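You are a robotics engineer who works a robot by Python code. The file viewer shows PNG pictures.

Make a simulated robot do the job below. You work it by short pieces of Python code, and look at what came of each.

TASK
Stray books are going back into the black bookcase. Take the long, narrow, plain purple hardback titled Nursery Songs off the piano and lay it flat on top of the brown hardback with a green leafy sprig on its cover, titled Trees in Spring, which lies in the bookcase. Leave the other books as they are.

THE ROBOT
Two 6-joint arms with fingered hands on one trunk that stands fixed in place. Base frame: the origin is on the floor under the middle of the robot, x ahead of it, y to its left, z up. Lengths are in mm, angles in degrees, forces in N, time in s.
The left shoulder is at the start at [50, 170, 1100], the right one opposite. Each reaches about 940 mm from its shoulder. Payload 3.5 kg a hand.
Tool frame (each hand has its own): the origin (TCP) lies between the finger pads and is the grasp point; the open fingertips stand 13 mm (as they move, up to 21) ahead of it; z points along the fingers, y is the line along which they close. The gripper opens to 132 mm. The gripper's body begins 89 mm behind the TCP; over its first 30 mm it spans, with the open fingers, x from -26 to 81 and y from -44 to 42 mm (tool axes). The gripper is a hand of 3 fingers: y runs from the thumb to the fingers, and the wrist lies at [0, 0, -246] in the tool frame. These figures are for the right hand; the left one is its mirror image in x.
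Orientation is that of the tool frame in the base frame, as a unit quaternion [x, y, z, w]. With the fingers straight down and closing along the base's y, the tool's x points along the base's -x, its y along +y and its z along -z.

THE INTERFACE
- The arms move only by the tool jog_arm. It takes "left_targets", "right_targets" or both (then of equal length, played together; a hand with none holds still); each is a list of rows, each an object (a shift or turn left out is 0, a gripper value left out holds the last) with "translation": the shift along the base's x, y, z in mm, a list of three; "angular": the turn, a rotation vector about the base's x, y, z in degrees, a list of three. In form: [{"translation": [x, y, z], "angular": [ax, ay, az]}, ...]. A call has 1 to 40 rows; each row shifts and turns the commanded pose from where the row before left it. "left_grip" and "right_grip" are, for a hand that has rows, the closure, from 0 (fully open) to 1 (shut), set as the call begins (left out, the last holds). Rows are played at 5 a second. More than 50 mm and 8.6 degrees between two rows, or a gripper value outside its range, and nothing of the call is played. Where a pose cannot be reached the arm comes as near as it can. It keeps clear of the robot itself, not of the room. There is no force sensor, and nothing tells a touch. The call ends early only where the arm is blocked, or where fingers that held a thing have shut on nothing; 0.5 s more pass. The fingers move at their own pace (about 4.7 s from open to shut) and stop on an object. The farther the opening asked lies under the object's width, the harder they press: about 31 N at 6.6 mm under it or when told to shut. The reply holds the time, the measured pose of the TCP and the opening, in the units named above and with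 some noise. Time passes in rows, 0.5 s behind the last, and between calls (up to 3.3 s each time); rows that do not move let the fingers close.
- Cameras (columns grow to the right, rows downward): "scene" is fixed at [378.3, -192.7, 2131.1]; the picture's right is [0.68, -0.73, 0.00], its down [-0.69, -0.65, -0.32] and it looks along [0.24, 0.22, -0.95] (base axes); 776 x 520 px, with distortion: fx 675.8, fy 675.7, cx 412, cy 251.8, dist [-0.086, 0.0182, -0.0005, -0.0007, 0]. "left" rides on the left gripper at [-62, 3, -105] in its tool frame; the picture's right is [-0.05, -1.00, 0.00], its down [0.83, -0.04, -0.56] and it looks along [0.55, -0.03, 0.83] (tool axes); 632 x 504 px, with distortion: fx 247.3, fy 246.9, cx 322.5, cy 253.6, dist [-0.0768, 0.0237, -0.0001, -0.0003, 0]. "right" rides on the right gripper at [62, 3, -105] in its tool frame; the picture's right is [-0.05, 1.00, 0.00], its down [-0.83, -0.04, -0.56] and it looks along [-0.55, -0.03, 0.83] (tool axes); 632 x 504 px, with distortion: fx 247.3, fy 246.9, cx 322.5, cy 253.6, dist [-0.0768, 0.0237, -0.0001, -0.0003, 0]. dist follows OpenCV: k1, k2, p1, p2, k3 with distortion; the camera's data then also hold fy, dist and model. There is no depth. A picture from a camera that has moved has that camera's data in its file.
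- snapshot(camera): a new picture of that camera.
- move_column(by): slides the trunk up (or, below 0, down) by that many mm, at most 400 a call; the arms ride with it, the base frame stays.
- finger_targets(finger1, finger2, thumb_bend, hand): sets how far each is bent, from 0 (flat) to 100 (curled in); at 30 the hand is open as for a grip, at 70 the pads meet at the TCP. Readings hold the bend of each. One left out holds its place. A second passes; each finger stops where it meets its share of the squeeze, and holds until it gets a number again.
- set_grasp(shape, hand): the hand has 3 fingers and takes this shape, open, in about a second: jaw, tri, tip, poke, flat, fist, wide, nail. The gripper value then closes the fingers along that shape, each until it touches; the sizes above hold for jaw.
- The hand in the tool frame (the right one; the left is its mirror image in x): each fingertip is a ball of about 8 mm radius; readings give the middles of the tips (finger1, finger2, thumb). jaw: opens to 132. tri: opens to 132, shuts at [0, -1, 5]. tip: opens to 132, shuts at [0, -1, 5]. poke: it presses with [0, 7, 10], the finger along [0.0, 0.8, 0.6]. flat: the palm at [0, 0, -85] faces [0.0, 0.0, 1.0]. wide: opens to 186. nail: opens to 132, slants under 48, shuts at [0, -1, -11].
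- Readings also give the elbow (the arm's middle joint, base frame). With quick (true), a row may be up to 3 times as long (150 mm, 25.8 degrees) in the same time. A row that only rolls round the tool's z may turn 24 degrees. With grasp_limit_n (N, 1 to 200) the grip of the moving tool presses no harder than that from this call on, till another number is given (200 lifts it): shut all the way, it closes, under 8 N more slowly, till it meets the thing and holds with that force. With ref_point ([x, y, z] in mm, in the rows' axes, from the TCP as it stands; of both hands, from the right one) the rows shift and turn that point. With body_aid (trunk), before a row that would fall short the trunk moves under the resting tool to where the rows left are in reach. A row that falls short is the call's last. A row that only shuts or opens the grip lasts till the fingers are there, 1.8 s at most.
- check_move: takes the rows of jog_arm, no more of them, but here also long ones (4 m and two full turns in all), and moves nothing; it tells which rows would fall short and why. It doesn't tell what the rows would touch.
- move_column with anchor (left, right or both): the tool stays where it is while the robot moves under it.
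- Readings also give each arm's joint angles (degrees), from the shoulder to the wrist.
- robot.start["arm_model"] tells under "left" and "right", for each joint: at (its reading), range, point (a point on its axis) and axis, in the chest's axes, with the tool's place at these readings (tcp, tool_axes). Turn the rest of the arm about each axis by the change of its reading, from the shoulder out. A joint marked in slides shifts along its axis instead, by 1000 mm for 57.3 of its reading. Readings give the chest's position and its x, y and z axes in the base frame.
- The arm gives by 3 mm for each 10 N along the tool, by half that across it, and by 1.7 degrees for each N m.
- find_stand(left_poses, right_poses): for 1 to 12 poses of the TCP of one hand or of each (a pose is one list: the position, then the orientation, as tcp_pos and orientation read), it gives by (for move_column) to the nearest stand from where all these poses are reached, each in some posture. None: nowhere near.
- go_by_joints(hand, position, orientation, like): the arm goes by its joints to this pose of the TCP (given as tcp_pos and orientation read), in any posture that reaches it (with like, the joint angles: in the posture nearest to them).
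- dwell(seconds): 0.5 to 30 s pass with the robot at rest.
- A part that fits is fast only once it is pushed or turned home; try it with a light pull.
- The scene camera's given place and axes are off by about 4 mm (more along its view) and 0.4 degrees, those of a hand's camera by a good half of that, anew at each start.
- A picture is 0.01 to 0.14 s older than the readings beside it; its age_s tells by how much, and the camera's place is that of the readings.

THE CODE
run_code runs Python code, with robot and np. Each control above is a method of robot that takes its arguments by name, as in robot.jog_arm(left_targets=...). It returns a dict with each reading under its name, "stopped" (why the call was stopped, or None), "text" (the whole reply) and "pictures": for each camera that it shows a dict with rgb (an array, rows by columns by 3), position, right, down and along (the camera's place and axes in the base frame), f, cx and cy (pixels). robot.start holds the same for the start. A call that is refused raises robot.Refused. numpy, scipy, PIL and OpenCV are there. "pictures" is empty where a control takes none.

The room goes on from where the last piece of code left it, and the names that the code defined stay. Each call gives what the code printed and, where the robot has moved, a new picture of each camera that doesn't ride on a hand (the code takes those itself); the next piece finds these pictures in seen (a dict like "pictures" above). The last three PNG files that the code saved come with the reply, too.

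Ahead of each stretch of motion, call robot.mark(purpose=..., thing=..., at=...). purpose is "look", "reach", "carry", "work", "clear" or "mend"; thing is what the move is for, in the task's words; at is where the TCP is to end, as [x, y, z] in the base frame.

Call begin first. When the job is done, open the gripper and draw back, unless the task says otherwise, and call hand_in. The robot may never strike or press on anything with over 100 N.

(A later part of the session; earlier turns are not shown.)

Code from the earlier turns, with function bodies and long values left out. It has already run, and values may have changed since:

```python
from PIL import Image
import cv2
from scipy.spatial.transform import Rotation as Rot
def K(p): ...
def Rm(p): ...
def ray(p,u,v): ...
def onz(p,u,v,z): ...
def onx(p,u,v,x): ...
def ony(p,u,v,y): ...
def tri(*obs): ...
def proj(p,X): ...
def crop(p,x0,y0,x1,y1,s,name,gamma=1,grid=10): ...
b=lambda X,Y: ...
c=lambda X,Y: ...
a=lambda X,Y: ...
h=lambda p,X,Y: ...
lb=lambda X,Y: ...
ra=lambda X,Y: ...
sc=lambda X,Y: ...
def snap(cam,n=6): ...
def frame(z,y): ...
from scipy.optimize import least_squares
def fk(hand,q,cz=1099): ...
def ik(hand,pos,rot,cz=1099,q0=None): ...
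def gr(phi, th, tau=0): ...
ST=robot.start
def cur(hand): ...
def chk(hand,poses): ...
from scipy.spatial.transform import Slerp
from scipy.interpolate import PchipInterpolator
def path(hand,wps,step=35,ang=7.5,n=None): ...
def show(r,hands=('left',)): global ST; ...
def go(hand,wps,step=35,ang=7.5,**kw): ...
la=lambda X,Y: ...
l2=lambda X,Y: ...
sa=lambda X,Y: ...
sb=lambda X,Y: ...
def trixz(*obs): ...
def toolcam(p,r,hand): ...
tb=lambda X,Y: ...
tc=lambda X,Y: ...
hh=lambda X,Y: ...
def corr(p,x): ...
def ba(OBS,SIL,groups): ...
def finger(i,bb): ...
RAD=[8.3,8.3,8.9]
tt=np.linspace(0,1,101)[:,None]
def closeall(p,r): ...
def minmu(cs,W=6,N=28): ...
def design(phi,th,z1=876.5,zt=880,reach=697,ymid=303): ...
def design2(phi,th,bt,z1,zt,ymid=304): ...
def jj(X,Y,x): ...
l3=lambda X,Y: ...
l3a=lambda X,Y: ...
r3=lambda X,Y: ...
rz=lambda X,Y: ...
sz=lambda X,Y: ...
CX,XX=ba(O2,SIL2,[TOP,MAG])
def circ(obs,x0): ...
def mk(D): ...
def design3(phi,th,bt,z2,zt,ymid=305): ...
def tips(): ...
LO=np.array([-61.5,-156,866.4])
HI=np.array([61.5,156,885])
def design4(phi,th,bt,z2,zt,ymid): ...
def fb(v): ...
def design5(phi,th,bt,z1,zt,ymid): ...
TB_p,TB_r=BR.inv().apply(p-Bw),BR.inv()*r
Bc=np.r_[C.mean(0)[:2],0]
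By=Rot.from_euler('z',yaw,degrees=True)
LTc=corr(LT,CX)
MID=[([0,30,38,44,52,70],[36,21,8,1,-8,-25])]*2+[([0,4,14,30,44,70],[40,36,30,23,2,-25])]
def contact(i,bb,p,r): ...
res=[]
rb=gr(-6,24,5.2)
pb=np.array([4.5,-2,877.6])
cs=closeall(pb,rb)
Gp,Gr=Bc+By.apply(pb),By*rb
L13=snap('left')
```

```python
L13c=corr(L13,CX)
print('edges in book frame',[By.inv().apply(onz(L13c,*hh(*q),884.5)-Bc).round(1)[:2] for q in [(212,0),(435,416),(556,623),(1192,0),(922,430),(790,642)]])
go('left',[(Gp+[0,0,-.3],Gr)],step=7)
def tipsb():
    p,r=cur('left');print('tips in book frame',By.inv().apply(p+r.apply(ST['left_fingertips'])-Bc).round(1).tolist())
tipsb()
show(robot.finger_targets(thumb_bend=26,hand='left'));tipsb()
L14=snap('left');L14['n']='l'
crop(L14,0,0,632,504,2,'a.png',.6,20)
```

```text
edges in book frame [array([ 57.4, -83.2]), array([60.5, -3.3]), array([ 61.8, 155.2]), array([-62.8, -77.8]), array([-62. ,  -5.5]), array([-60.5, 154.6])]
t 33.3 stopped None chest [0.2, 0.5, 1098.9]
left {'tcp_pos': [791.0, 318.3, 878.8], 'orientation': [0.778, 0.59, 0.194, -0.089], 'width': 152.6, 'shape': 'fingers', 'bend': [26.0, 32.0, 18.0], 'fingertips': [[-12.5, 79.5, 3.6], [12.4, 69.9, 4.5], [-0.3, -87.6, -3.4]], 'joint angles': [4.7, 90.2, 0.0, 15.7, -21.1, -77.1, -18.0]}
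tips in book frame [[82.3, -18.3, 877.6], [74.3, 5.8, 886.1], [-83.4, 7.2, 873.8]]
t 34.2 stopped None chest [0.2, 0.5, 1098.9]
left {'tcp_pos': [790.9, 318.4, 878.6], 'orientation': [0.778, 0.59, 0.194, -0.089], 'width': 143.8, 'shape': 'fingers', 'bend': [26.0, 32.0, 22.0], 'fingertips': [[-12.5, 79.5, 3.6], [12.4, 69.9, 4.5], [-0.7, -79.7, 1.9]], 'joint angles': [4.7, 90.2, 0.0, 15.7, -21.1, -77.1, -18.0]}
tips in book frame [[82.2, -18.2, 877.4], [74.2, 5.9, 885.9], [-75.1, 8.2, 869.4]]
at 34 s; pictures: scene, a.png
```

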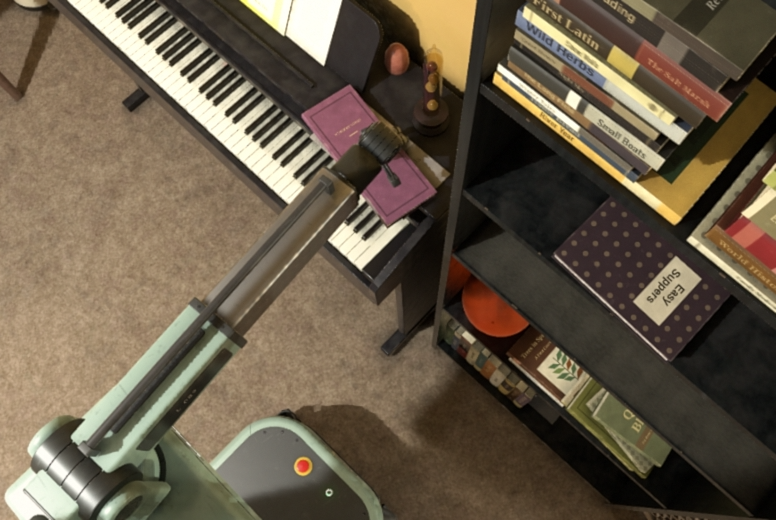

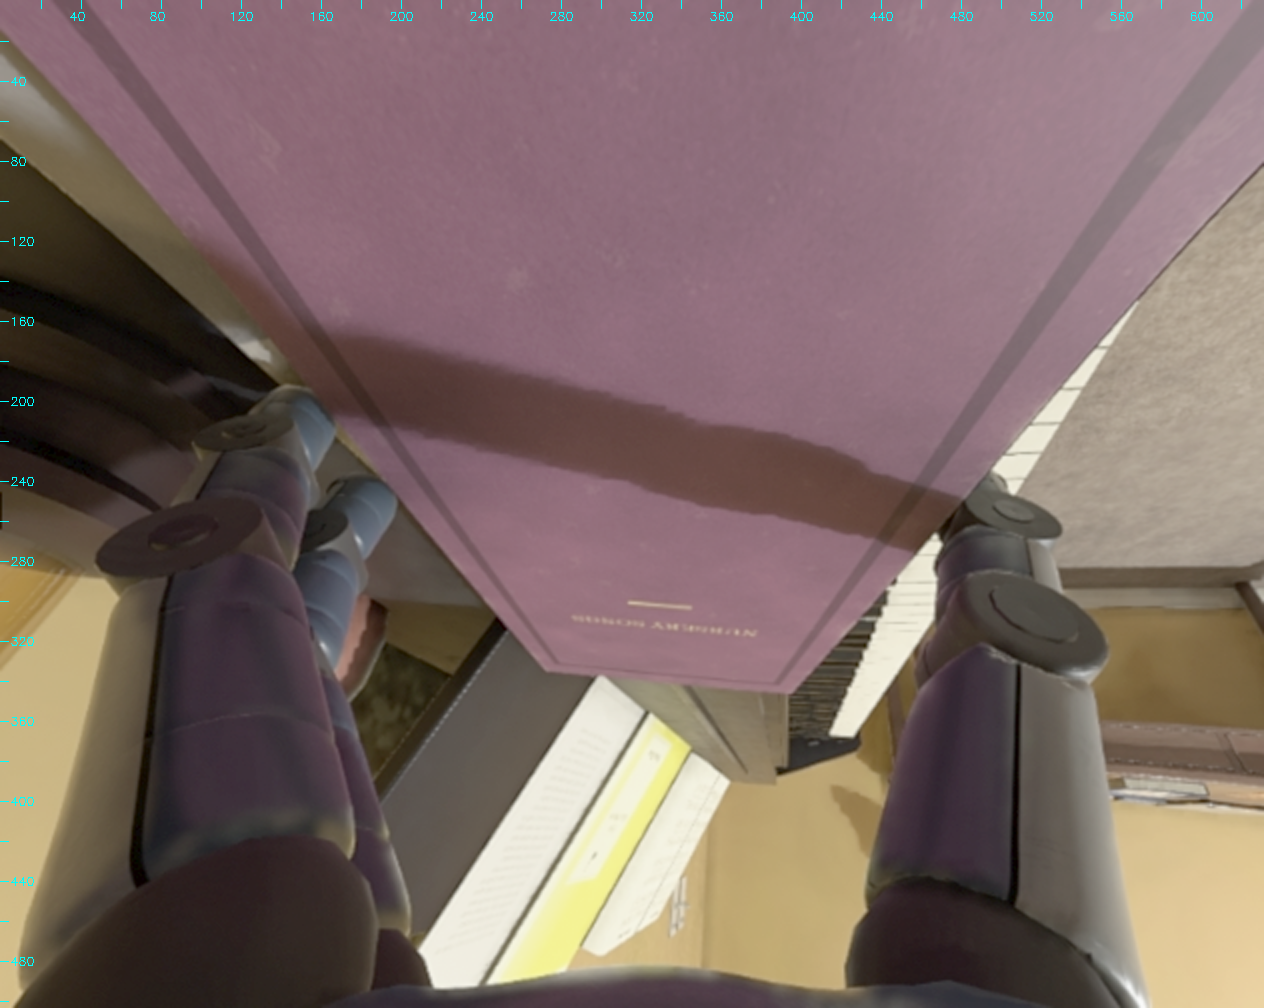

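```python
show(robot.jog_arm(left_targets=[{'translation':[0,0,-1.8]}]));tipsb()
show(robot.finger_targets(finger1=52,finger2=52,thumb_bend=50,hand='left'));tipsb()
L15=snap('left');L15['n']='l';S15=snap('scene',10);S15['n']='s';ST15=dict(ST)
crop(L15,0,0,632,504,2,'a.png',.6,20);crop(S15,290,60,480,250,6,'b.png',.6,10)
print(robot.check_move(left_targets=[{'translation':[0,0,0]}])['text']);tips()
```

```text
t 34.9 stopped None chest [0.1, 0.5, 1098.9]
left {'tcp_pos': [791.4, 316.1, 874.6], 'orientation': [0.778, 0.591, 0.193, -0.09], 'width': 143.9, 'shape': 'fingers', 'bend': [26.0, 32.0, 22.0], 'fingertips': [[-12.5, 79.5, 3.6], [12.4, 69.9, 4.5], [-0.7, -79.7, 1.9]], 'joint angles': [4.6, 90.0, 0.0, 15.7, -21.1, -76.9, -17.8]}
tips in book frame [[83.1, -20.2, 873.2], [75.1, 3.8, 881.7], [-74.2, 5.9, 865.6]]
t 36.1 stopped None chest [0.0, 0.4, 1098.9]
left {'tcp_pos': [790.8, 316.1, 875.9], 'orientation': [0.778, 0.591, 0.194, -0.088], 'width': 132.7, 'shape': 'fingers', 'bend': [32.0, 37.0, 31.0], 'fingertips': [[-12.0, 70.0, 5.2], [12.1, 62.3, 6.5], [0.5, -77.4, 4.0]], 'joint angles': [4.6, 90.1, 0.0, 15.7, -21.0, -76.9, -17.9]}
tips in book frame [[73.4, -18.3, 872.8], [67.2, 5.0, 880.7], [-72.1, 7.5, 865.3]]
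every row is in reach
left fingertips at the last pose, as now bent (base frame): [[856.0, 288.0, 873.0], [854.0, 312.0, 881.0], [718.0, 340.0, 866.0]]
[[855.9 287.4 872.8]
 [854.2 311.4 880.7]
 [717.9 340.1 865.3]]
at 36 s; pictures: scene, a.png, b.png
```

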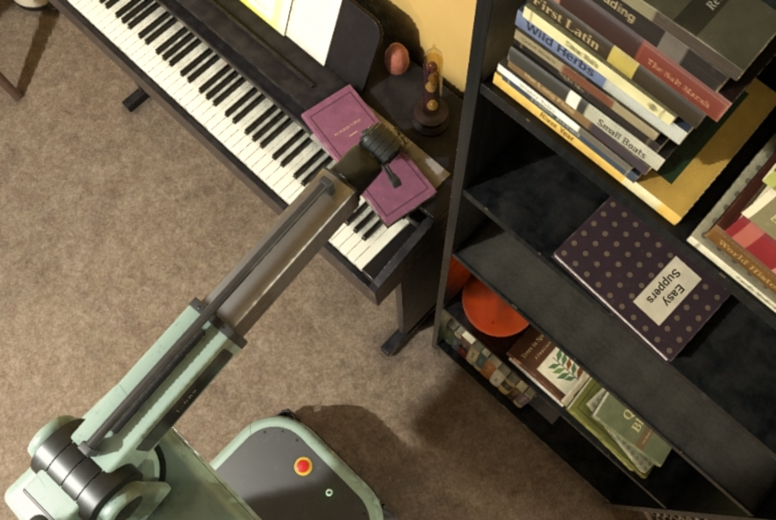

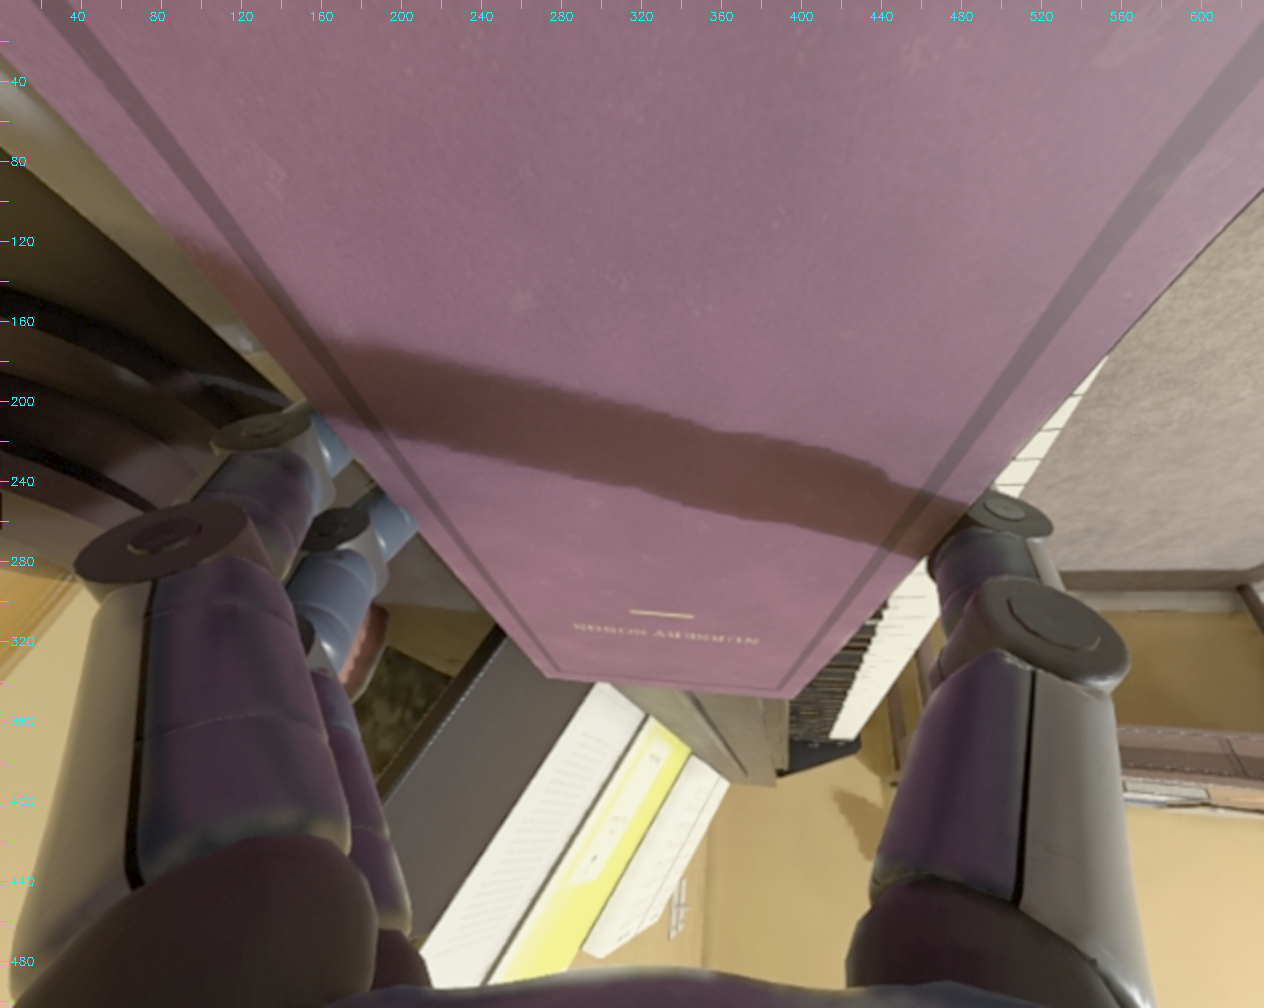

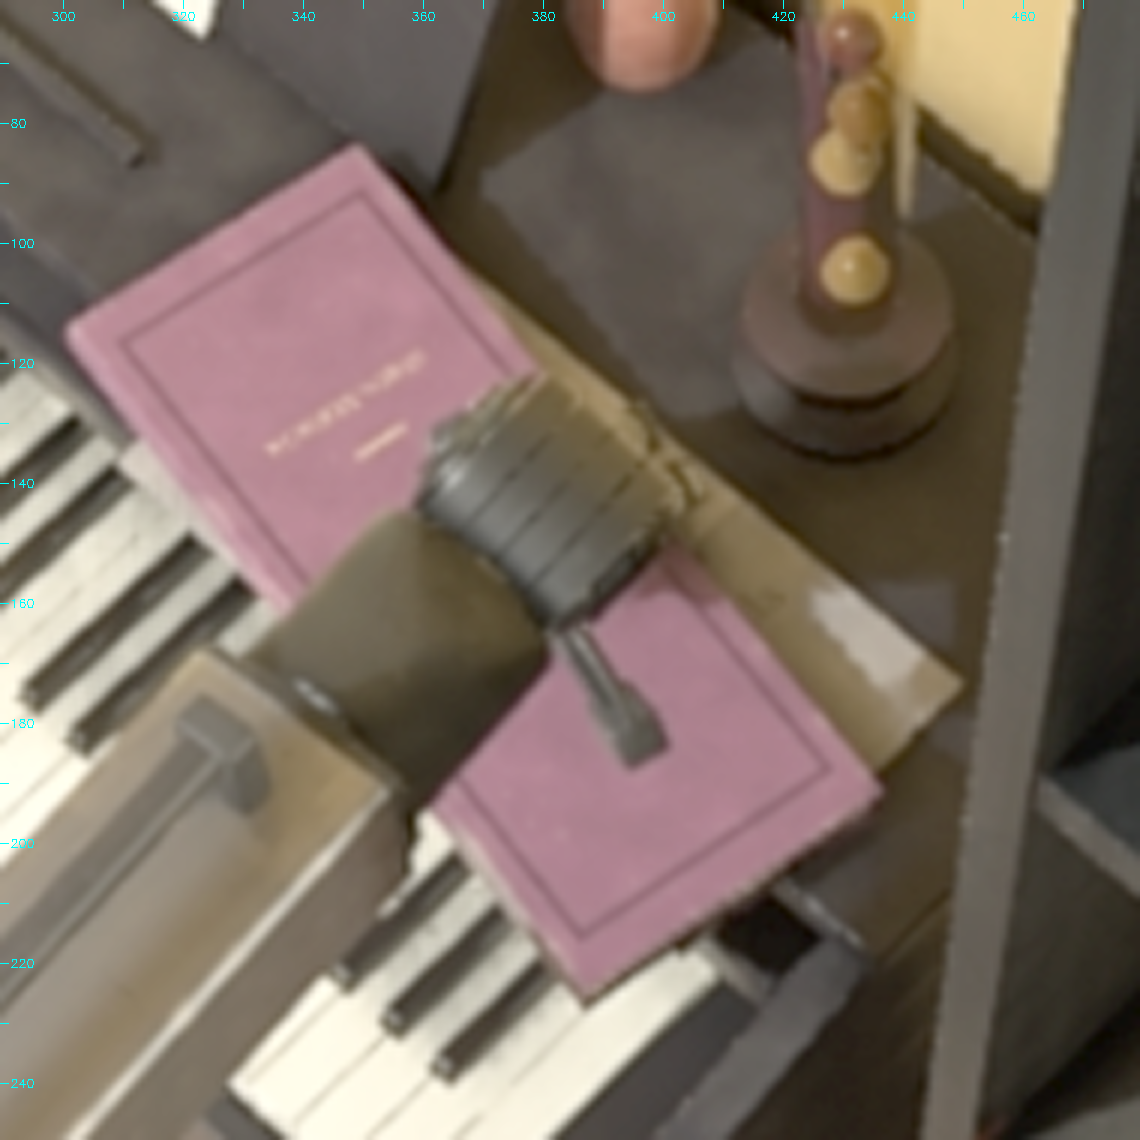

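```python
p,r=cur('left');Bw=np.r_[Bc[:2]+[-.5,0],863.5]
TB_p,TB_r=By.inv().apply(p-Bw),By.inv()*r
print(TB_p,TB_p+TB_r.apply([0,0,-246]))
robot.mark(purpose='carry',thing='purple hardback Nursery Songs',at=[750,-228,594])
show(robot.jog_arm(left_targets=[{'translation':[0,0,dz]} for dz in (1.5,2.5,3,2)]));tipsb()
L16=snap('left');L16['n']='l'
def over(A,B,name):
    ga=cv2.cvtColor(A['rgb'],cv2.COLOR_RGB2GRAY);gb=cv2.cvtColor(B['rgb'],cv2.COLOR_RGB2GRAY)
    im=(A['rgb'].astype(float)+B['rgb'])/2
    Image.fromarray(((im/255)**.6*255).astype(np.uint8)).resize((1264,1008),Image.BICUBIC).save(name)
crop(L16,0,0,632,504,2,'a.png',.6,20);over(L15,L16,'b.png')
```

```text
[ 4.52936162 -2.25435684 12.4       ] [-26.31792128 -99.90355385 236.07181195]
t 37.3 stopped None chest [0.6, 0.6, 1098.8]
left {'tcp_pos': [791.7, 315.6, 882.3], 'orientation': [0.779, 0.59, 0.193, -0.089], 'width': 127.9, 'shape': 'fingers', 'bend': [35.0, 38.0, 32.0], 'fingertips': [[-11.7, 65.9, 5.4], [11.5, 60.4, 5.8], [0.5, -77.4, 4.0]], 'joint angles': [4.6, 90.6, 0.0, 15.8, -21.0, -77.5, -18.1]}
tips in book frame [[70.3, -18.0, 878.5], [66.2, 3.9, 887.1], [-71.1, 7.4, 872.0]]
at 37 s; pictures: scene, a.png, b.png
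```

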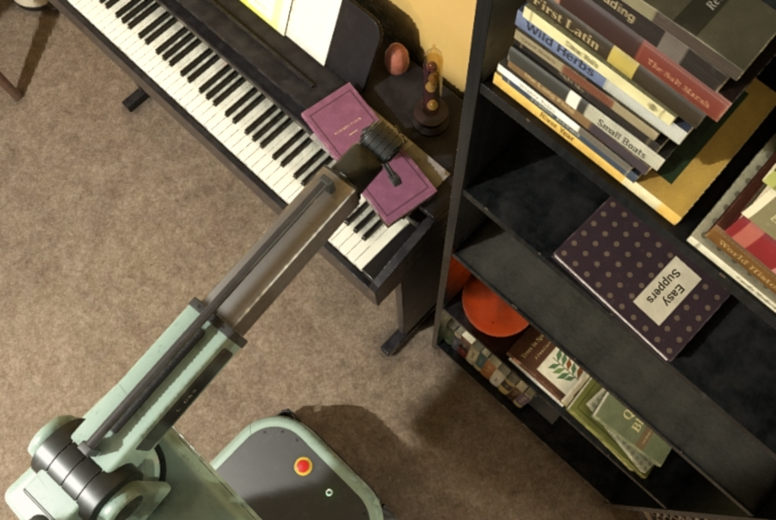

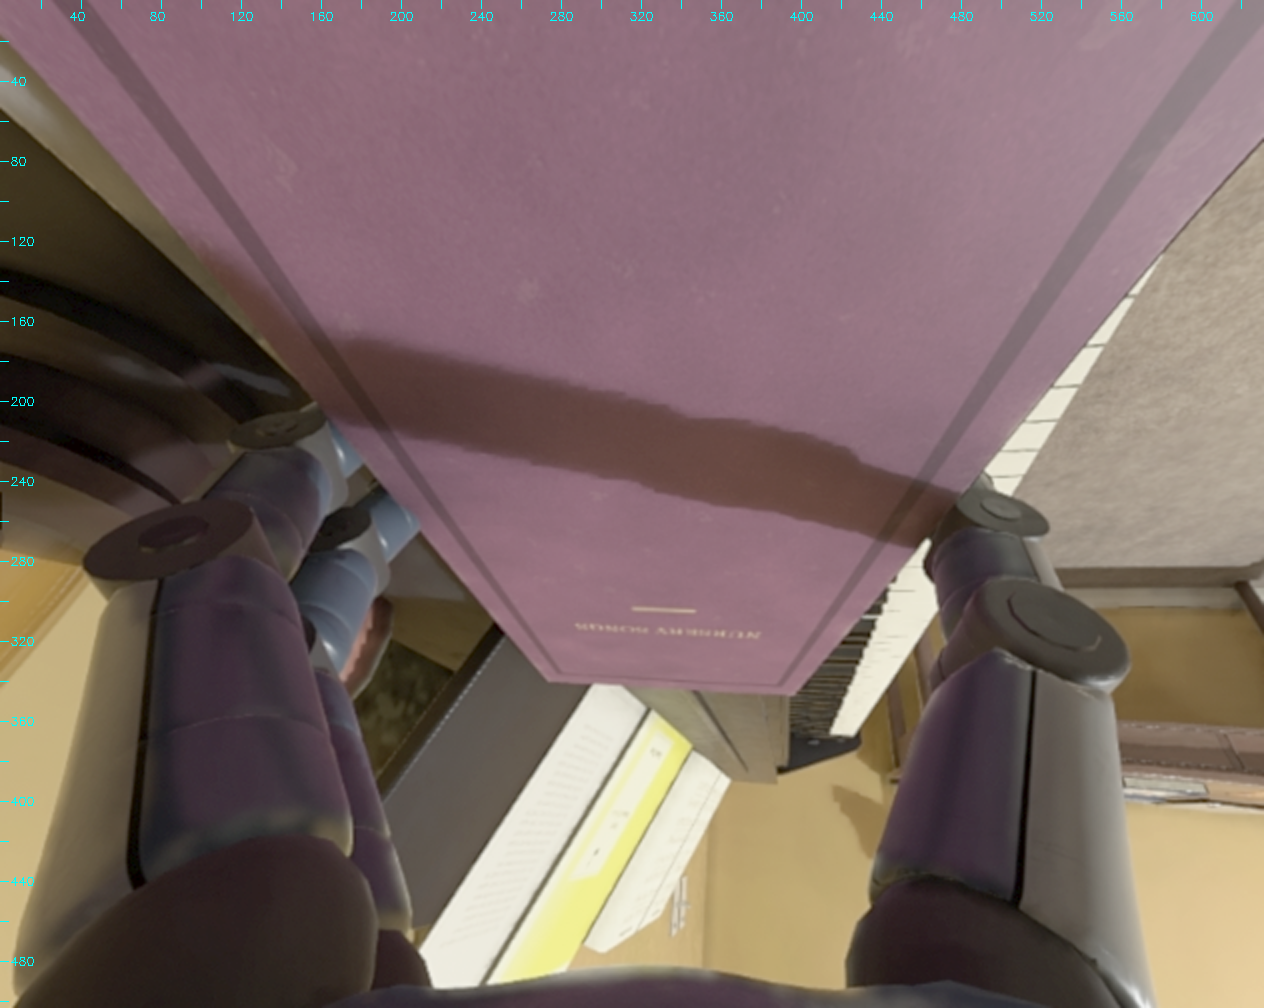

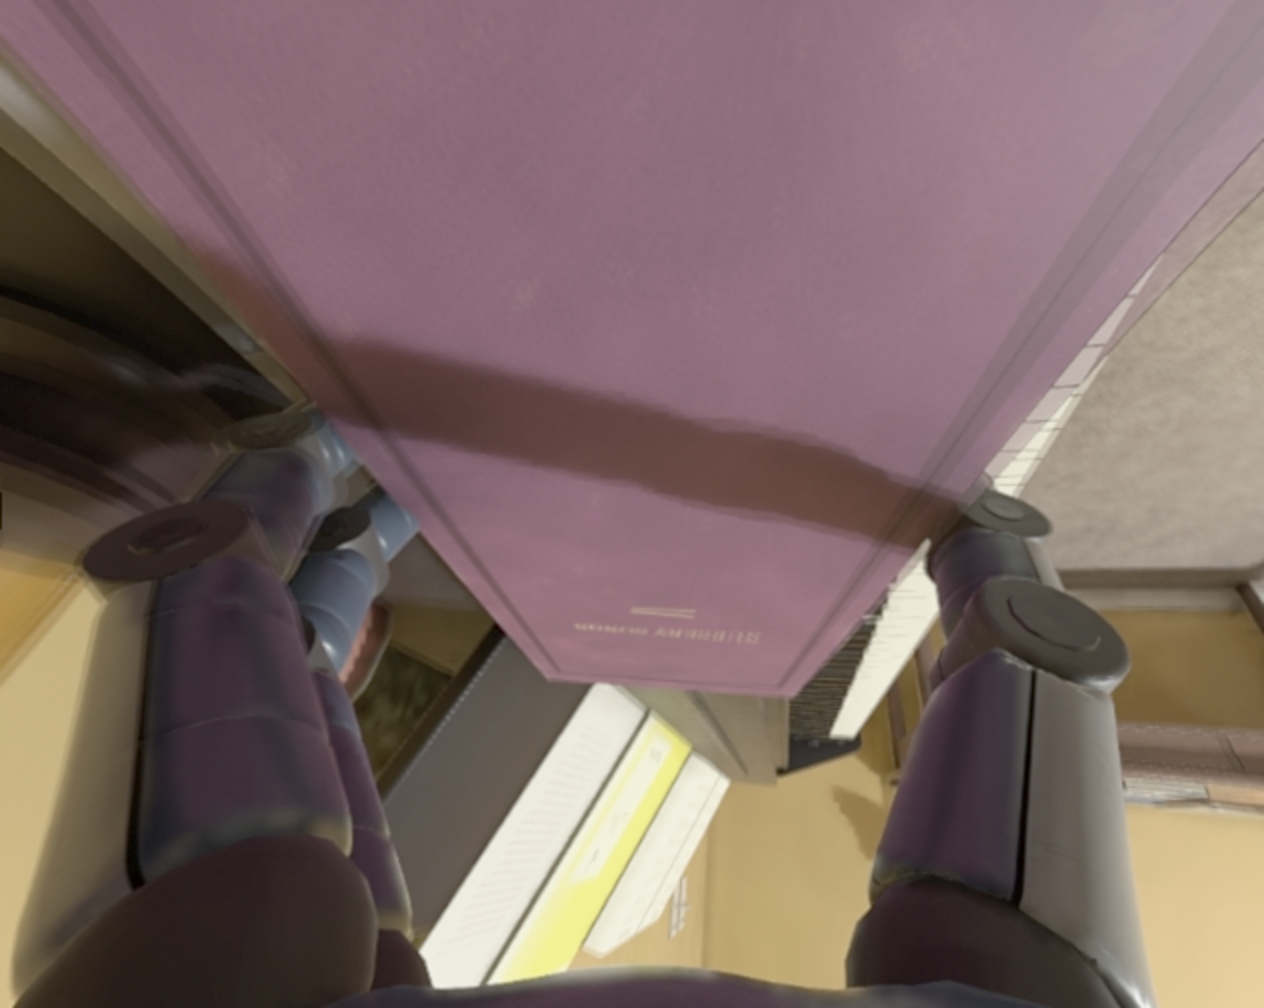

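```python
from scipy.ndimage import map_coordinates,gaussian_filter,gaussian_filter1d
TH=21.5
def bookpose(Limg,bp,br,dbg=None):
    # bp,br: book frame in the tool frame (first guess)
    g=gaussian_filter(Limg['rgb'][...,0].astype(float),.6);gg=gaussian_filter(Limg['rgb'][...,1].astype(float),.6)
    for it,rng in enumerate((9,5,4)):
        obs=[]
        for s in(-1,1):
            for a_ in list(range(-85,-25,6))+list(range(25,135,10)):
                ws=s*50.7+np.arange(-rng,rng+.01,.1);uv=proj(LTc,bp+br.apply(np.c_[ws,np.full(len(ws),a_),np.full(len(ws),TH)]))
                if uv.min()<1 or uv[:,0].max()>630: continue
                v=gaussian_filter1d(map_coordinates(g,uv[:,::-1].T,order=1),7);v=v[:len(v)] ;ok=np.abs(ws)<57.5;v=np.where(ok,v,v.max());k=v.argmin()
                if 2<k<len(ws)-3: obs.append((uv[k],0,s*50.7))
        for w_ in range(-40,41,10):
            As=139+np.arange(-rng*3,min(rng*3,11),.2);uv=proj(LTc,bp+br.apply(np.c_[np.full(len(As),w_),As,np.full(len(As),TH)]))
            v=map_coordinates(g,uv[:,::-1].T,order=3);k=v.argmin()
            if 1<k<len(As)-2: obs.append((uv[k],1,139))
        for w_ in range(-7,8,2):
            As=52.5+np.arange(-rng*2,min(rng*2,12),.2);uv=proj(LTc,bp+br.apply(np.c_[np.full(len(As),w_),As,np.full(len(As),TH)]))
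            v=map_coordinates(gg,uv[:,::-1].T,order=3);obs.append((uv[v.argmax()],1,52.5))
        D=np.array([ray(LTc,*o[0])[1] for o in obs]);o0=LTc['position']
        def f(x):
            P_,R_=bp+br.apply(x[:3]),br*Rot.from_rotvec(x[3:],degrees=True);o=R_.inv().apply(o0-P_);d=R_.inv().apply(D);res=[]
            for (uv,k,val),dd in zip(obs,d):
                n=np.array([TH-o[2],-(val-o[k])]);n/=np.linalg.norm(n);res.append(247*(n@dd[[k,2]]))
            return np.r_[res,x*.02]
        s=least_squares(f,np.zeros(6),loss='soft_l1',f_scale=.3);bp,br=bp+br.apply(s.x[:3]),br*Rot.from_rotvec(s.x[3:],degrees=True)
    print('n',len(obs),'med',np.median(np.abs(s.fun)).round(2),'shift',(TB_p+TB_r.apply(bp)).round(1),'rot',(TB_r*br).as_rotvec(degrees=True).round(2))
    return bp,br
bp0,br0=-TB_r.inv().apply(TB_p),TB_r.inv()
B15=bookpose(L15,bp0,br0);B16=bookpose(L16,*B15)
def corners(B,st):
    p,r=np.array(st['left_tcp_pos']),Rot.from_quat(st['left_orientation'])
    return (p+r.apply(B[0]+B[1].apply([[-61.5,-156,0],[-61.5,156,0],[61.5,156,0],[61.5,-156,0],[-61.5,45,0]]))).round(1)
print(corners(B15,ST15));print(corners(B16,ST))
A=[]
for p in (L15,L16):
    crop(p,440,210,580,360,5,'t.png',.5,10);A.append(np.array(Image.open('t.png')))
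Image.fromarray(np.hstack(A)).save('t.png')
```

```text
n 57 med 0.08 shift [ 0.2 -1.3  1.9] rot [-0.18 -0.13 -0.12]
n 56 med 0.07 shift [ 0.4 -1.1 -0.1] rot [ 0.53 -1.82 -0.02]
[[696.7 176.4 865.8]
 [756.  482.7 864.8]
 [876.8 459.3 865. ]
 [817.4 153.  866.1]
 [734.9 373.8 865.1]]
[[697.8 176.1 866.6]
 [757.2 482.4 869.5]
 [877.9 458.9 873. ]
 [818.4 152.6 870.1]
 [736.  373.4 868.5]]
at 37 s; pictures: t.png
```

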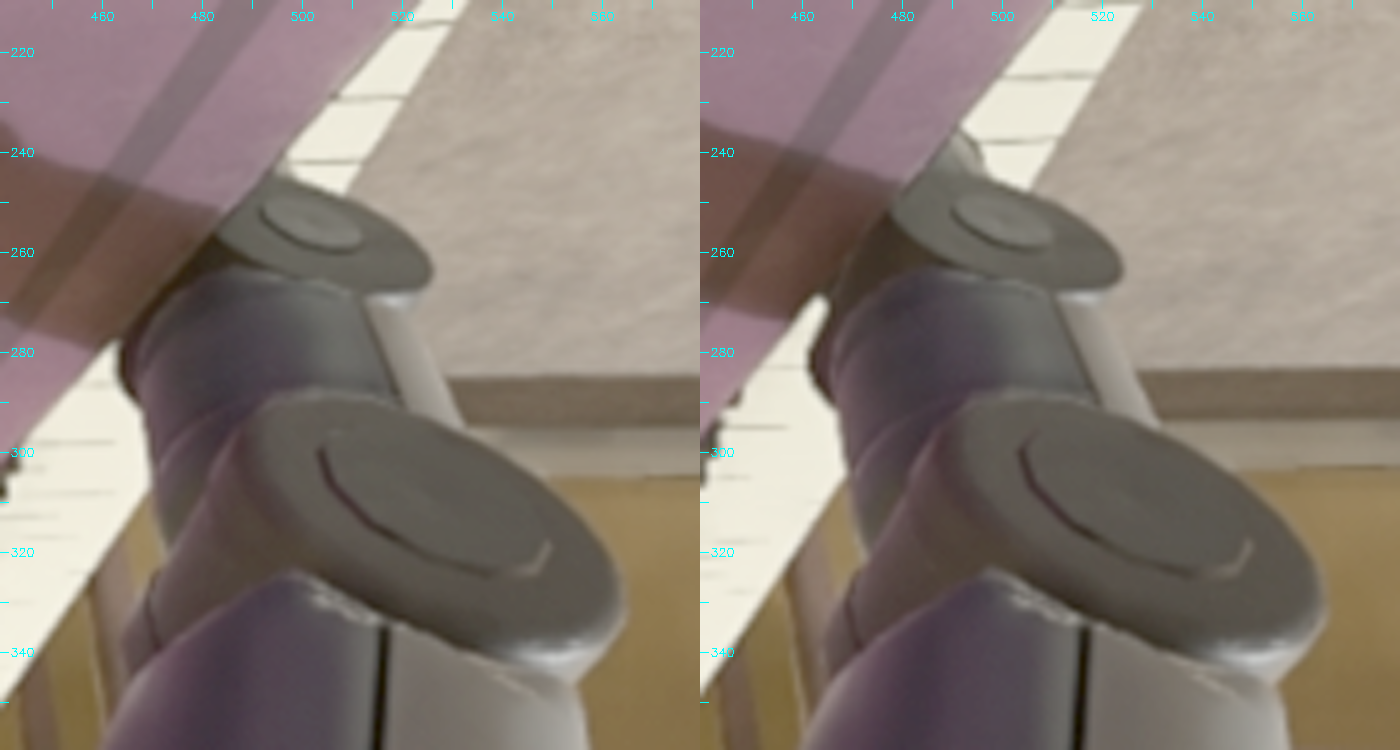

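```python
show(robot.jog_arm(left_targets=[{'translation':[0,0,dz]} for dz in (2,3,3,2)]));tipsb()
L17=snap('left');L17['n']='l'
B17=bookpose(L17,*B16);print(corners(B17,ST))
print('tips rel book',B17[1].inv().apply(np.array(ST['left_fingertips'])-B17[0]).round(1))
crop(L17,0,0,632,504,2,'a.png',.6,20)
```

```text
t 38.5 stopped None chest [0.7, 0.7, 1098.8]
left {'tcp_pos': [791.4, 317.7, 893.6], 'orientation': [0.779, 0.59, 0.193, -0.089], 'width': 128.0, 'shape': 'fingers', 'bend': [35.0, 38.0, 32.0], 'fingertips': [[-11.7, 65.9, 5.4], [11.5, 60.4, 5.8], [0.5, -77.4, 4.0]], 'joint angles': [4.7, 91.7, 0.0, 15.7, -20.9, -78.4, -18.5]}
tips in book frame [[69.6, -16.0, 889.8], [65.6, 5.9, 898.4], [-71.8, 9.4, 883.3]]
n 58 med 0.03 shift [ 0.5 -0.6 -0.2] rot [ 1.71 -2.   -0.05]
[[697.6 178.8 874.4]
 [757.1 484.9 883.8]
 [877.8 461.3 887.6]
 [818.3 155.2 878.3]
 [736.  376.  880.4]]
tips rel book [[ 69.6 -16.5   7.1]
 [ 65.8   5.6  15.1]
 [-72.    8.3   4.3]]
at 38 s; pictures: scene, a.png
```

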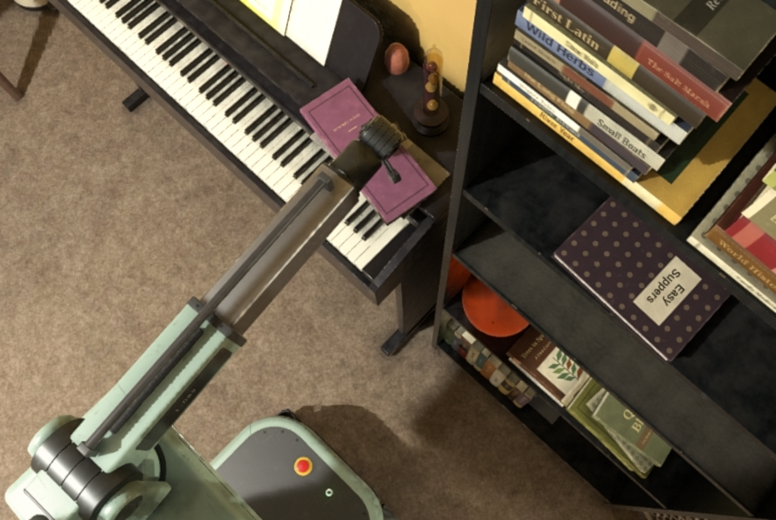

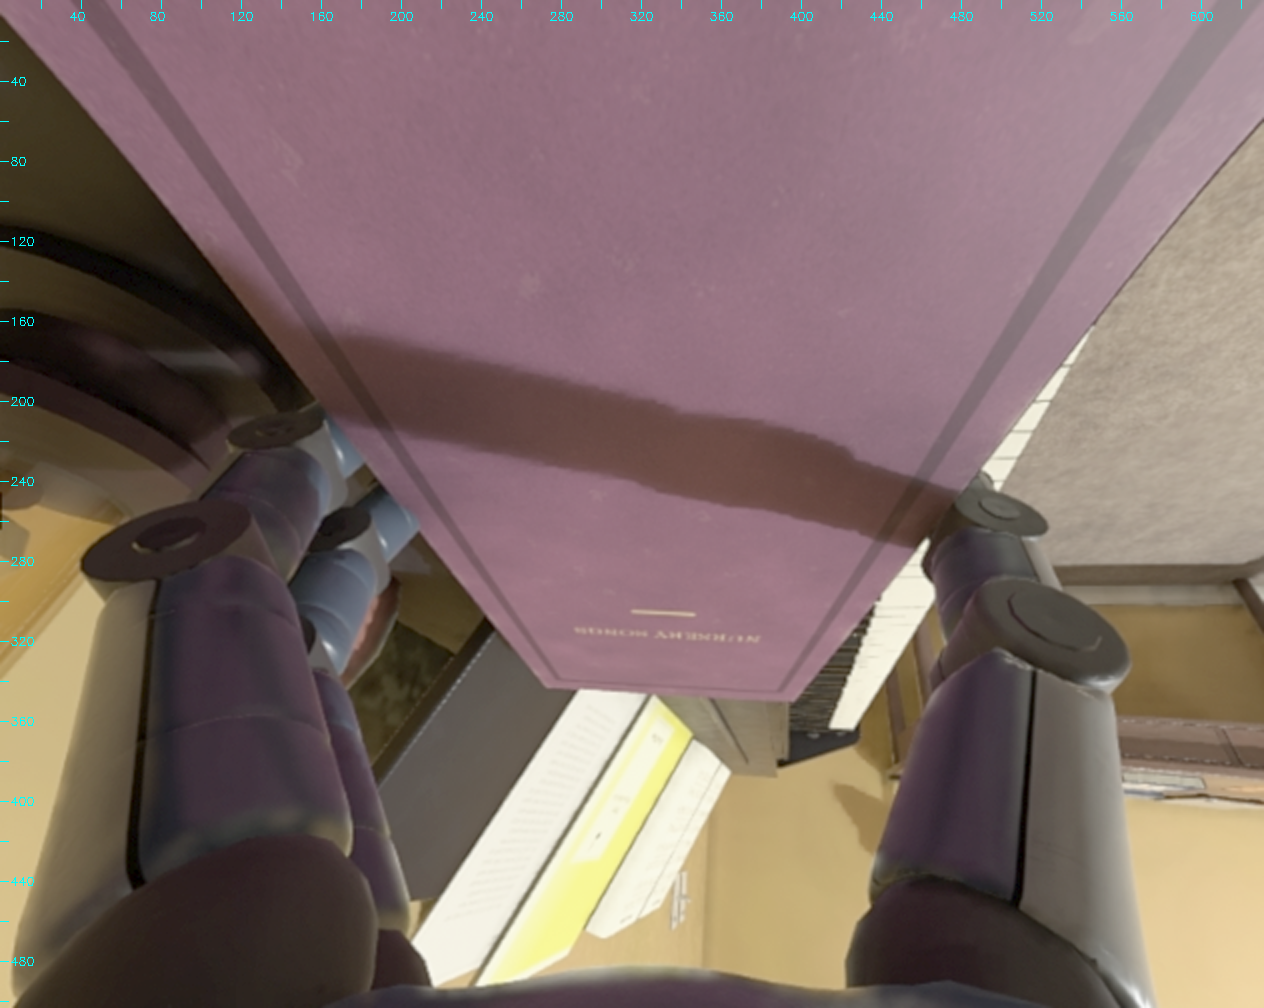

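```python
show(robot.jog_arm(left_targets=[{'translation':[0,0,dz]} for dz in (1,2,2.5,2.5,2.5,2.5,2,1)]));tipsb()
L18=snap('left');L18['n']='l'
B18=bookpose(L18,*B17);print(corners(B18,ST))
print('tips rel book',B18[1].inv().apply(np.array(ST['left_fingertips'])-B18[0]).round(1))
```

```text
t 40.4 stopped None chest [0.7, 0.7, 1098.8]
left {'tcp_pos': [791.1, 317.9, 910.0], 'orientation': [0.779, 0.59, 0.193, -0.089], 'width': 128.0, 'shape': 'fingers', 'bend': [35.0, 38.0, 32.0], 'fingertips': [[-11.7, 65.9, 5.4], [11.5, 60.4, 5.8], [0.5, -77.4, 4.0]], 'joint angles': [4.7, 92.9, 0.0, 15.7, -20.8, -79.6, -19.0]}
tips in book frame [[69.3, -15.9, 906.2], [65.2, 6.0, 914.8], [-72.2, 9.5, 899.7]]
n 58 med 0.07 shift [ 0.5 -0.6 -0.2] rot [ 1.88 -1.93 -0.06]
[[697.3 179.  890.5]
 [756.9 485.1 900.7]
 [877.5 461.6 904.4]
 [818.  155.5 894.2]
 [735.7 376.2 897. ]]
tips rel book [[ 69.6 -16.5   7.2]
 [ 65.8   5.6  15.2]
 [-72.    8.3   4.1]]
at 40 s; pictures: scene
```

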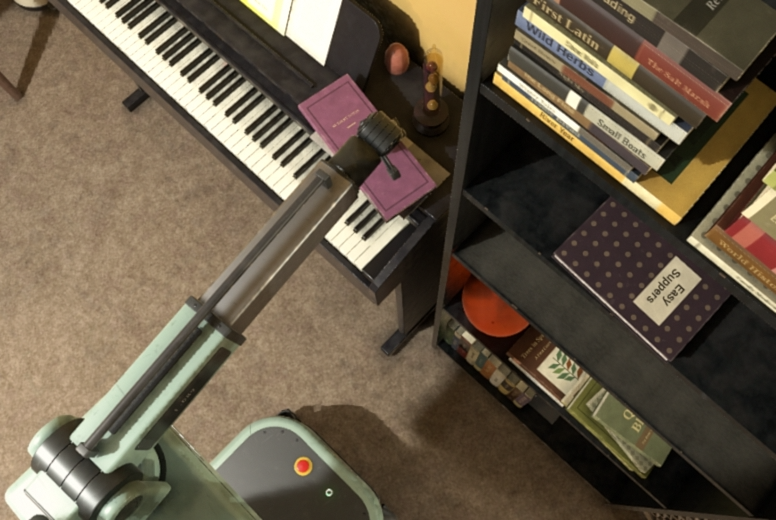

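```python
BB=B18
def tcp_for(c,yaw,pitch,roll,B=None):
    B=B or BB;Rw=Rot.from_euler('z',yaw,degrees=True)*Rot.from_euler('x',pitch,degrees=True)*Rot.from_euler('y',roll,degrees=True)
    r=Rw*B[1].inv();return np.array(c,float)-r.apply(B[0]),r
def spath(hand,wps,n):
    p,r=cur(hand);ps=[p]+[np.array(w[0],float) for w in wps];rs=[r]+[w[1] for w in wps]
    s=np.r_[0,np.cumsum([np.linalg.norm(ps[i+1]-ps[i])+1e-3 for i in range(len(wps))])]
    pi=PchipInterpolator(s,np.array(ps));sl=Slerp(s,Rot.concatenate(rs))
    k=(np.arange(n)+.5)/n;w=np.minimum(1,np.minimum(k,1-k)/.2);t=np.clip(np.r_[0,np.cumsum(w)]/w.sum()*s[-1],0,s[-1]);PP=pi(t);RR=sl(t)
    return [{'translation':list(map(float,PP[i+1]-PP[i])),'angular':list(map(float,(RR[i+1]*RR[i].inv()).as_rotvec(degrees=True)))} for i in range(n)],PP,RR
EDGE=np.array([[w,a_,0] for w in(-61.5,61.5) for a_ in np.linspace(-156,156,27)]+[[w,a_,0] for a_ in(-156,156) for w in np.linspace(-61,61,9)])
rows,PP,RR=spath('left',[tcp_for([650,235,912],-33,2,-2),tcp_for([545,40,905],-66,2,-2),tcp_for([525,-228,890],-92,2,-2)],30)
for i in range(0,31,2):
    E=PP[i]+RR[i].apply(BB[0]+BB[1].apply(EDGE));d=np.linalg.norm(E[:,:2]-np.clip(E[:,:2],[720,-665],[1000,48]),axis=1).min()
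    print(PP[i].round(),'case',round(d),'zmin',round(E[:,2].min()),ik('left',PP[i],RR[i],1099,ST['left_joint angles']))
print(max(np.linalg.norm(q['translation']) for q in rows),robot.check_move(left_targets=rows)['text'])
for xc,yw,pt,rl in [(762,-92,7,-1),(762,-93,7,-2),(766,-92,8,-1),(758,-92,6,-1)]:
    p,r=tcp_for([xc,-231,585],yw,pt,rl);w=p+r.apply([0,0,-246]);print(p.round(),w.round(),np.linalg.norm(w-[50,170,825]),ik('left',p,r,824,ST['left_joint angles']))
```

```text
[791. 318. 910.] case 107 zmin 890 [  4.8  92.8  -0.   15.8 -20.8 -79.6 -19.1]
[782. 314. 911.] case 103 zmin 892 [  4.6  93.   -0.   15.2 -20.5 -79.4 -20.2]
[755. 303. 915.] case 91 zmin 895 [  4.1  93.4   0.   13.3 -19.7 -78.7 -23.4]
[714. 280. 920.] case 68 zmin 900 [  3.   94.2   0.   10.4 -18.4 -77.7 -28.4]
[671. 249. 924.] case 84 zmin 904 [  0.9  95.   -0.    7.3 -16.8 -76.8 -33.7]
[635. 212. 924.] case 109 zmin 904 [ -2.   95.5   0.    4.8 -15.2 -75.9 -38.6]
[602. 168. 923.] case 111 zmin 903 [ -6.1  95.8   0.    2.6 -13.8 -75.2 -42.6]
[573. 118. 921.] case 87 zmin 901 [-11.4  95.9   0.    0.9 -12.8 -74.7 -45.4]
[552.  66. 919.] case 39 zmin 899 [-17.2  95.8  -0.    0.1 -11.9 -74.1 -47.7]
[542.  14. 917.] case 10 zmin 896 [-22.7  95.5  -0.    0.2 -11.4 -73.5 -49. ]
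[535. -38. 914.] case 18 zmin 894 [-28.3  95.   -0.    0.9 -11.5 -73.1 -48.7]
[530. -92. 911.] case 25 zmin 891 [-33.5  94.4   0.    1.9 -11.5 -72.5 -48.6]
[ 526. -147.  908.] case 32 zmin 888 [-38.3  93.8   0.    3.3 -11.4 -71.8 -49. ]
[ 524. -194.  905.] case 37 zmin 885 [-41.8  93.3  -0.    4.8 -11.1 -71.1 -49.8]
[ 523. -222.  903.] case 38 zmin 883 [-43.7  93.    0.    5.7 -10.8 -70.7 -50.5]
[ 523. -232.  903.] case 37 zmin 882 [-44.3  92.9  -0.    6.1 -10.7 -70.5 -50.8]
28.980926159423635 every row is in reach
left fingertips at the last pose, as now bent (base frame): [[505.0, -298.0, 900.0], [528.0, -295.0, 908.0], [534.0, -158.0, 893.0]]
[ 759. -235.  597.] [ 643. -204.  812.] 701.0160525845778 [-32.2  89.   -0.   16.1  -9.5 -61.1 -62.4]
[ 759. -235.  597.] [ 644. -198.  811.] 698.3594617822932 [-31.8  88.9   0.   15.9  -7.8 -60.3 -64.1]
[ 763. -235.  597.] [ 643. -204.  810.] 701.0381877913095 [-32.2  88.8   0.   16.1 -10.1 -60.1 -62.2]
[ 755. -235.  597.] [ 643. -204.  814.] 701.0330959864169 [-32.2  89.1  -0.   16.1  -8.9 -62.1 -62.6]
at 40 s; pictures: scene
```

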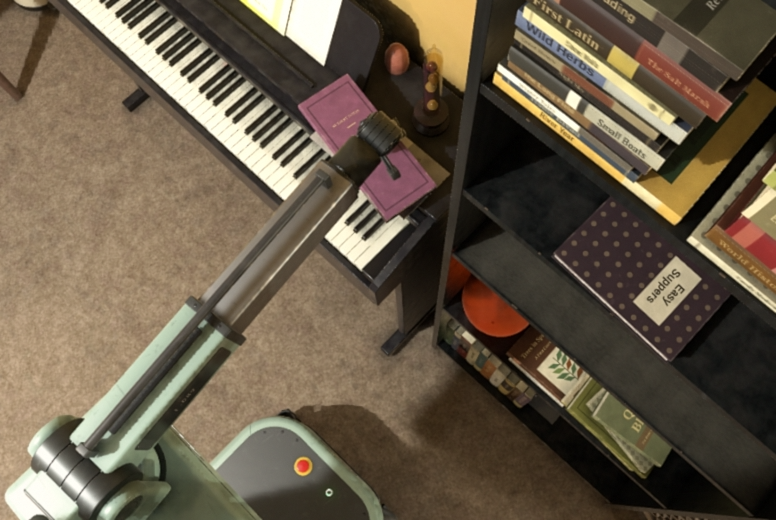

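```python
rows,PP,RR=spath('left',[tcp_for([645,230,910],-16,2,-2),tcp_for([545,55,900],-28,2,-2),tcp_for([510,-100,885],-58,2,-2),tcp_for([515,-228,870],-92,3,-2)],32)
dm=1e9
for i in range(0,33,2):
    E=PP[i]+RR[i].apply(BB[0]+BB[1].apply(EDGE));d=np.linalg.norm(E[:,:2]-np.clip(E[:,:2],[720,-665],[1000,48]),axis=1).min();dm=min(dm,d)
    print(PP[i].round(),'case',round(d),'zmin',round(E[:,2].min()),ik('left',PP[i],RR[i],1099,ST['left_joint angles']))
t=robot.check_move(left_targets=rows)['text'];print(max(np.linalg.norm(q['translation']) for q in rows),max(np.linalg.norm(q['angular']) for q in rows),t)
if t.startswith('every') and dm>30:
    robot.mark(purpose='carry',thing='purple hardback Nursery Songs',at=[758,-233,597])
    show(robot.jog_arm(left_targets=rows))
    L19=snap('left');L19['n']='l';crop(L19,0,0,632,504,2,'a.png',.6,20)
    B19=bookpose(L19,*B18);print(corners(B19,ST))
```

```text
[791. 318. 910.] case 107 zmin 890 [  4.8  92.8  -0.   15.8 -20.8 -79.6 -19.1]
[783. 315. 911.] case 104 zmin 891 [  4.6  92.9  -0.   15.3 -20.7 -79.7 -19.2]
[760. 304. 914.] case 94 zmin 894 [  3.9  93.3  -0.   13.9 -20.7 -80.  -19.3]
[722. 285. 918.] case 74 zmin 898 [  2.5  93.9  -0.   11.6 -20.8 -80.6 -19.3]
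[680. 256. 922.] case 50 zmin 902 [ -0.1  94.5   0.    9.  -21.  -81.4 -18.5]
[644. 223. 923.] case 65 zmin 902 [ -3.4  94.9  -0.    6.9 -21.3 -82.3 -17.1]
[613. 184. 921.] case 88 zmin 901 [ -7.8  95.1   0.    5.  -21.6 -83.  -16. ]
[586. 138. 919.] case 101 zmin 899 [-13.2  95.    0.    3.7 -22.  -83.8 -13.7]
[562.  90. 915.] case 103 zmin 895 [-19.3  94.8  -0.    2.9 -22.6 -84.7 -10.8]
[545.  42. 912.] case 92 zmin 892 [-25.2  94.4   0.    2.5 -22.9 -85.   -9.2]
[528.  -7. 908.] case 56 zmin 887 [-30.7  94.    0.    2.1 -22.2 -82.9 -12.9]
[515. -58. 903.] case 48 zmin 882 [-35.9  93.3   0.    2.2 -21.3 -80.7 -16.9]
[ 511. -108.  897.] case 45 zmin 877 [-40.   92.6  -0.    2.9 -20.1 -77.9 -22.2]
[ 511. -159.  891.] case 42 zmin 870 [-42.7  91.7   0.    3.7 -17.4 -73.4 -32.5]
[ 512. -200.  887.] case 45 zmin 864 [-44.4  91.1  -0.    4.6 -14.7 -70.1 -41.4]
[ 513. -224.  884.] case 50 zmin 861 [-45.1  90.7   0.    5.2 -12.7 -68.2 -47.1]
[ 513. -232.  883.] case 47 zmin 860 [-45.4  90.5   0.    5.5 -12.  -67.7 -49. ]
26.96198114224064 6.832736487178659 every row is in reach
left fingertips at the last pose, as now bent (base frame): [[495.0, -298.0, 880.0], [518.0, -295.0, 889.0], [525.0, -157.0, 873.0]]
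t 47.1 stopped None chest [-1.0, -1.1, 1098.5]
left {'tcp_pos': [514.2, -235.6, 883.1], 'orientation': [0.974, -0.055, 0.211, 0.061], 'width': 128.0, 'shape': 'fingers', 'bend': [35.0, 38.0, 32.0], 'fingertips': [[-11.7, 65.9, 5.4], [11.5, 60.4, 5.8], [0.5, -77.4, 4.0]], 'joint angles': [-45.4, 90.8, 0.0, 5.6, -11.6, -68.1, -49.0]}
n 57 med 0.09 shift [ 0.5 -0.4 -0.2] rot [ 1.97 -1.94 -0.1 ]
[[ 362.6 -165.3  860.8]
 [ 674.1 -175.2  875.5]
 [ 670.  -298.   880.2]
 [ 358.5 -288.1  865.5]
 [ 563.3 -171.7  870.3]]
at 47 s; pictures: scene, a.png
```

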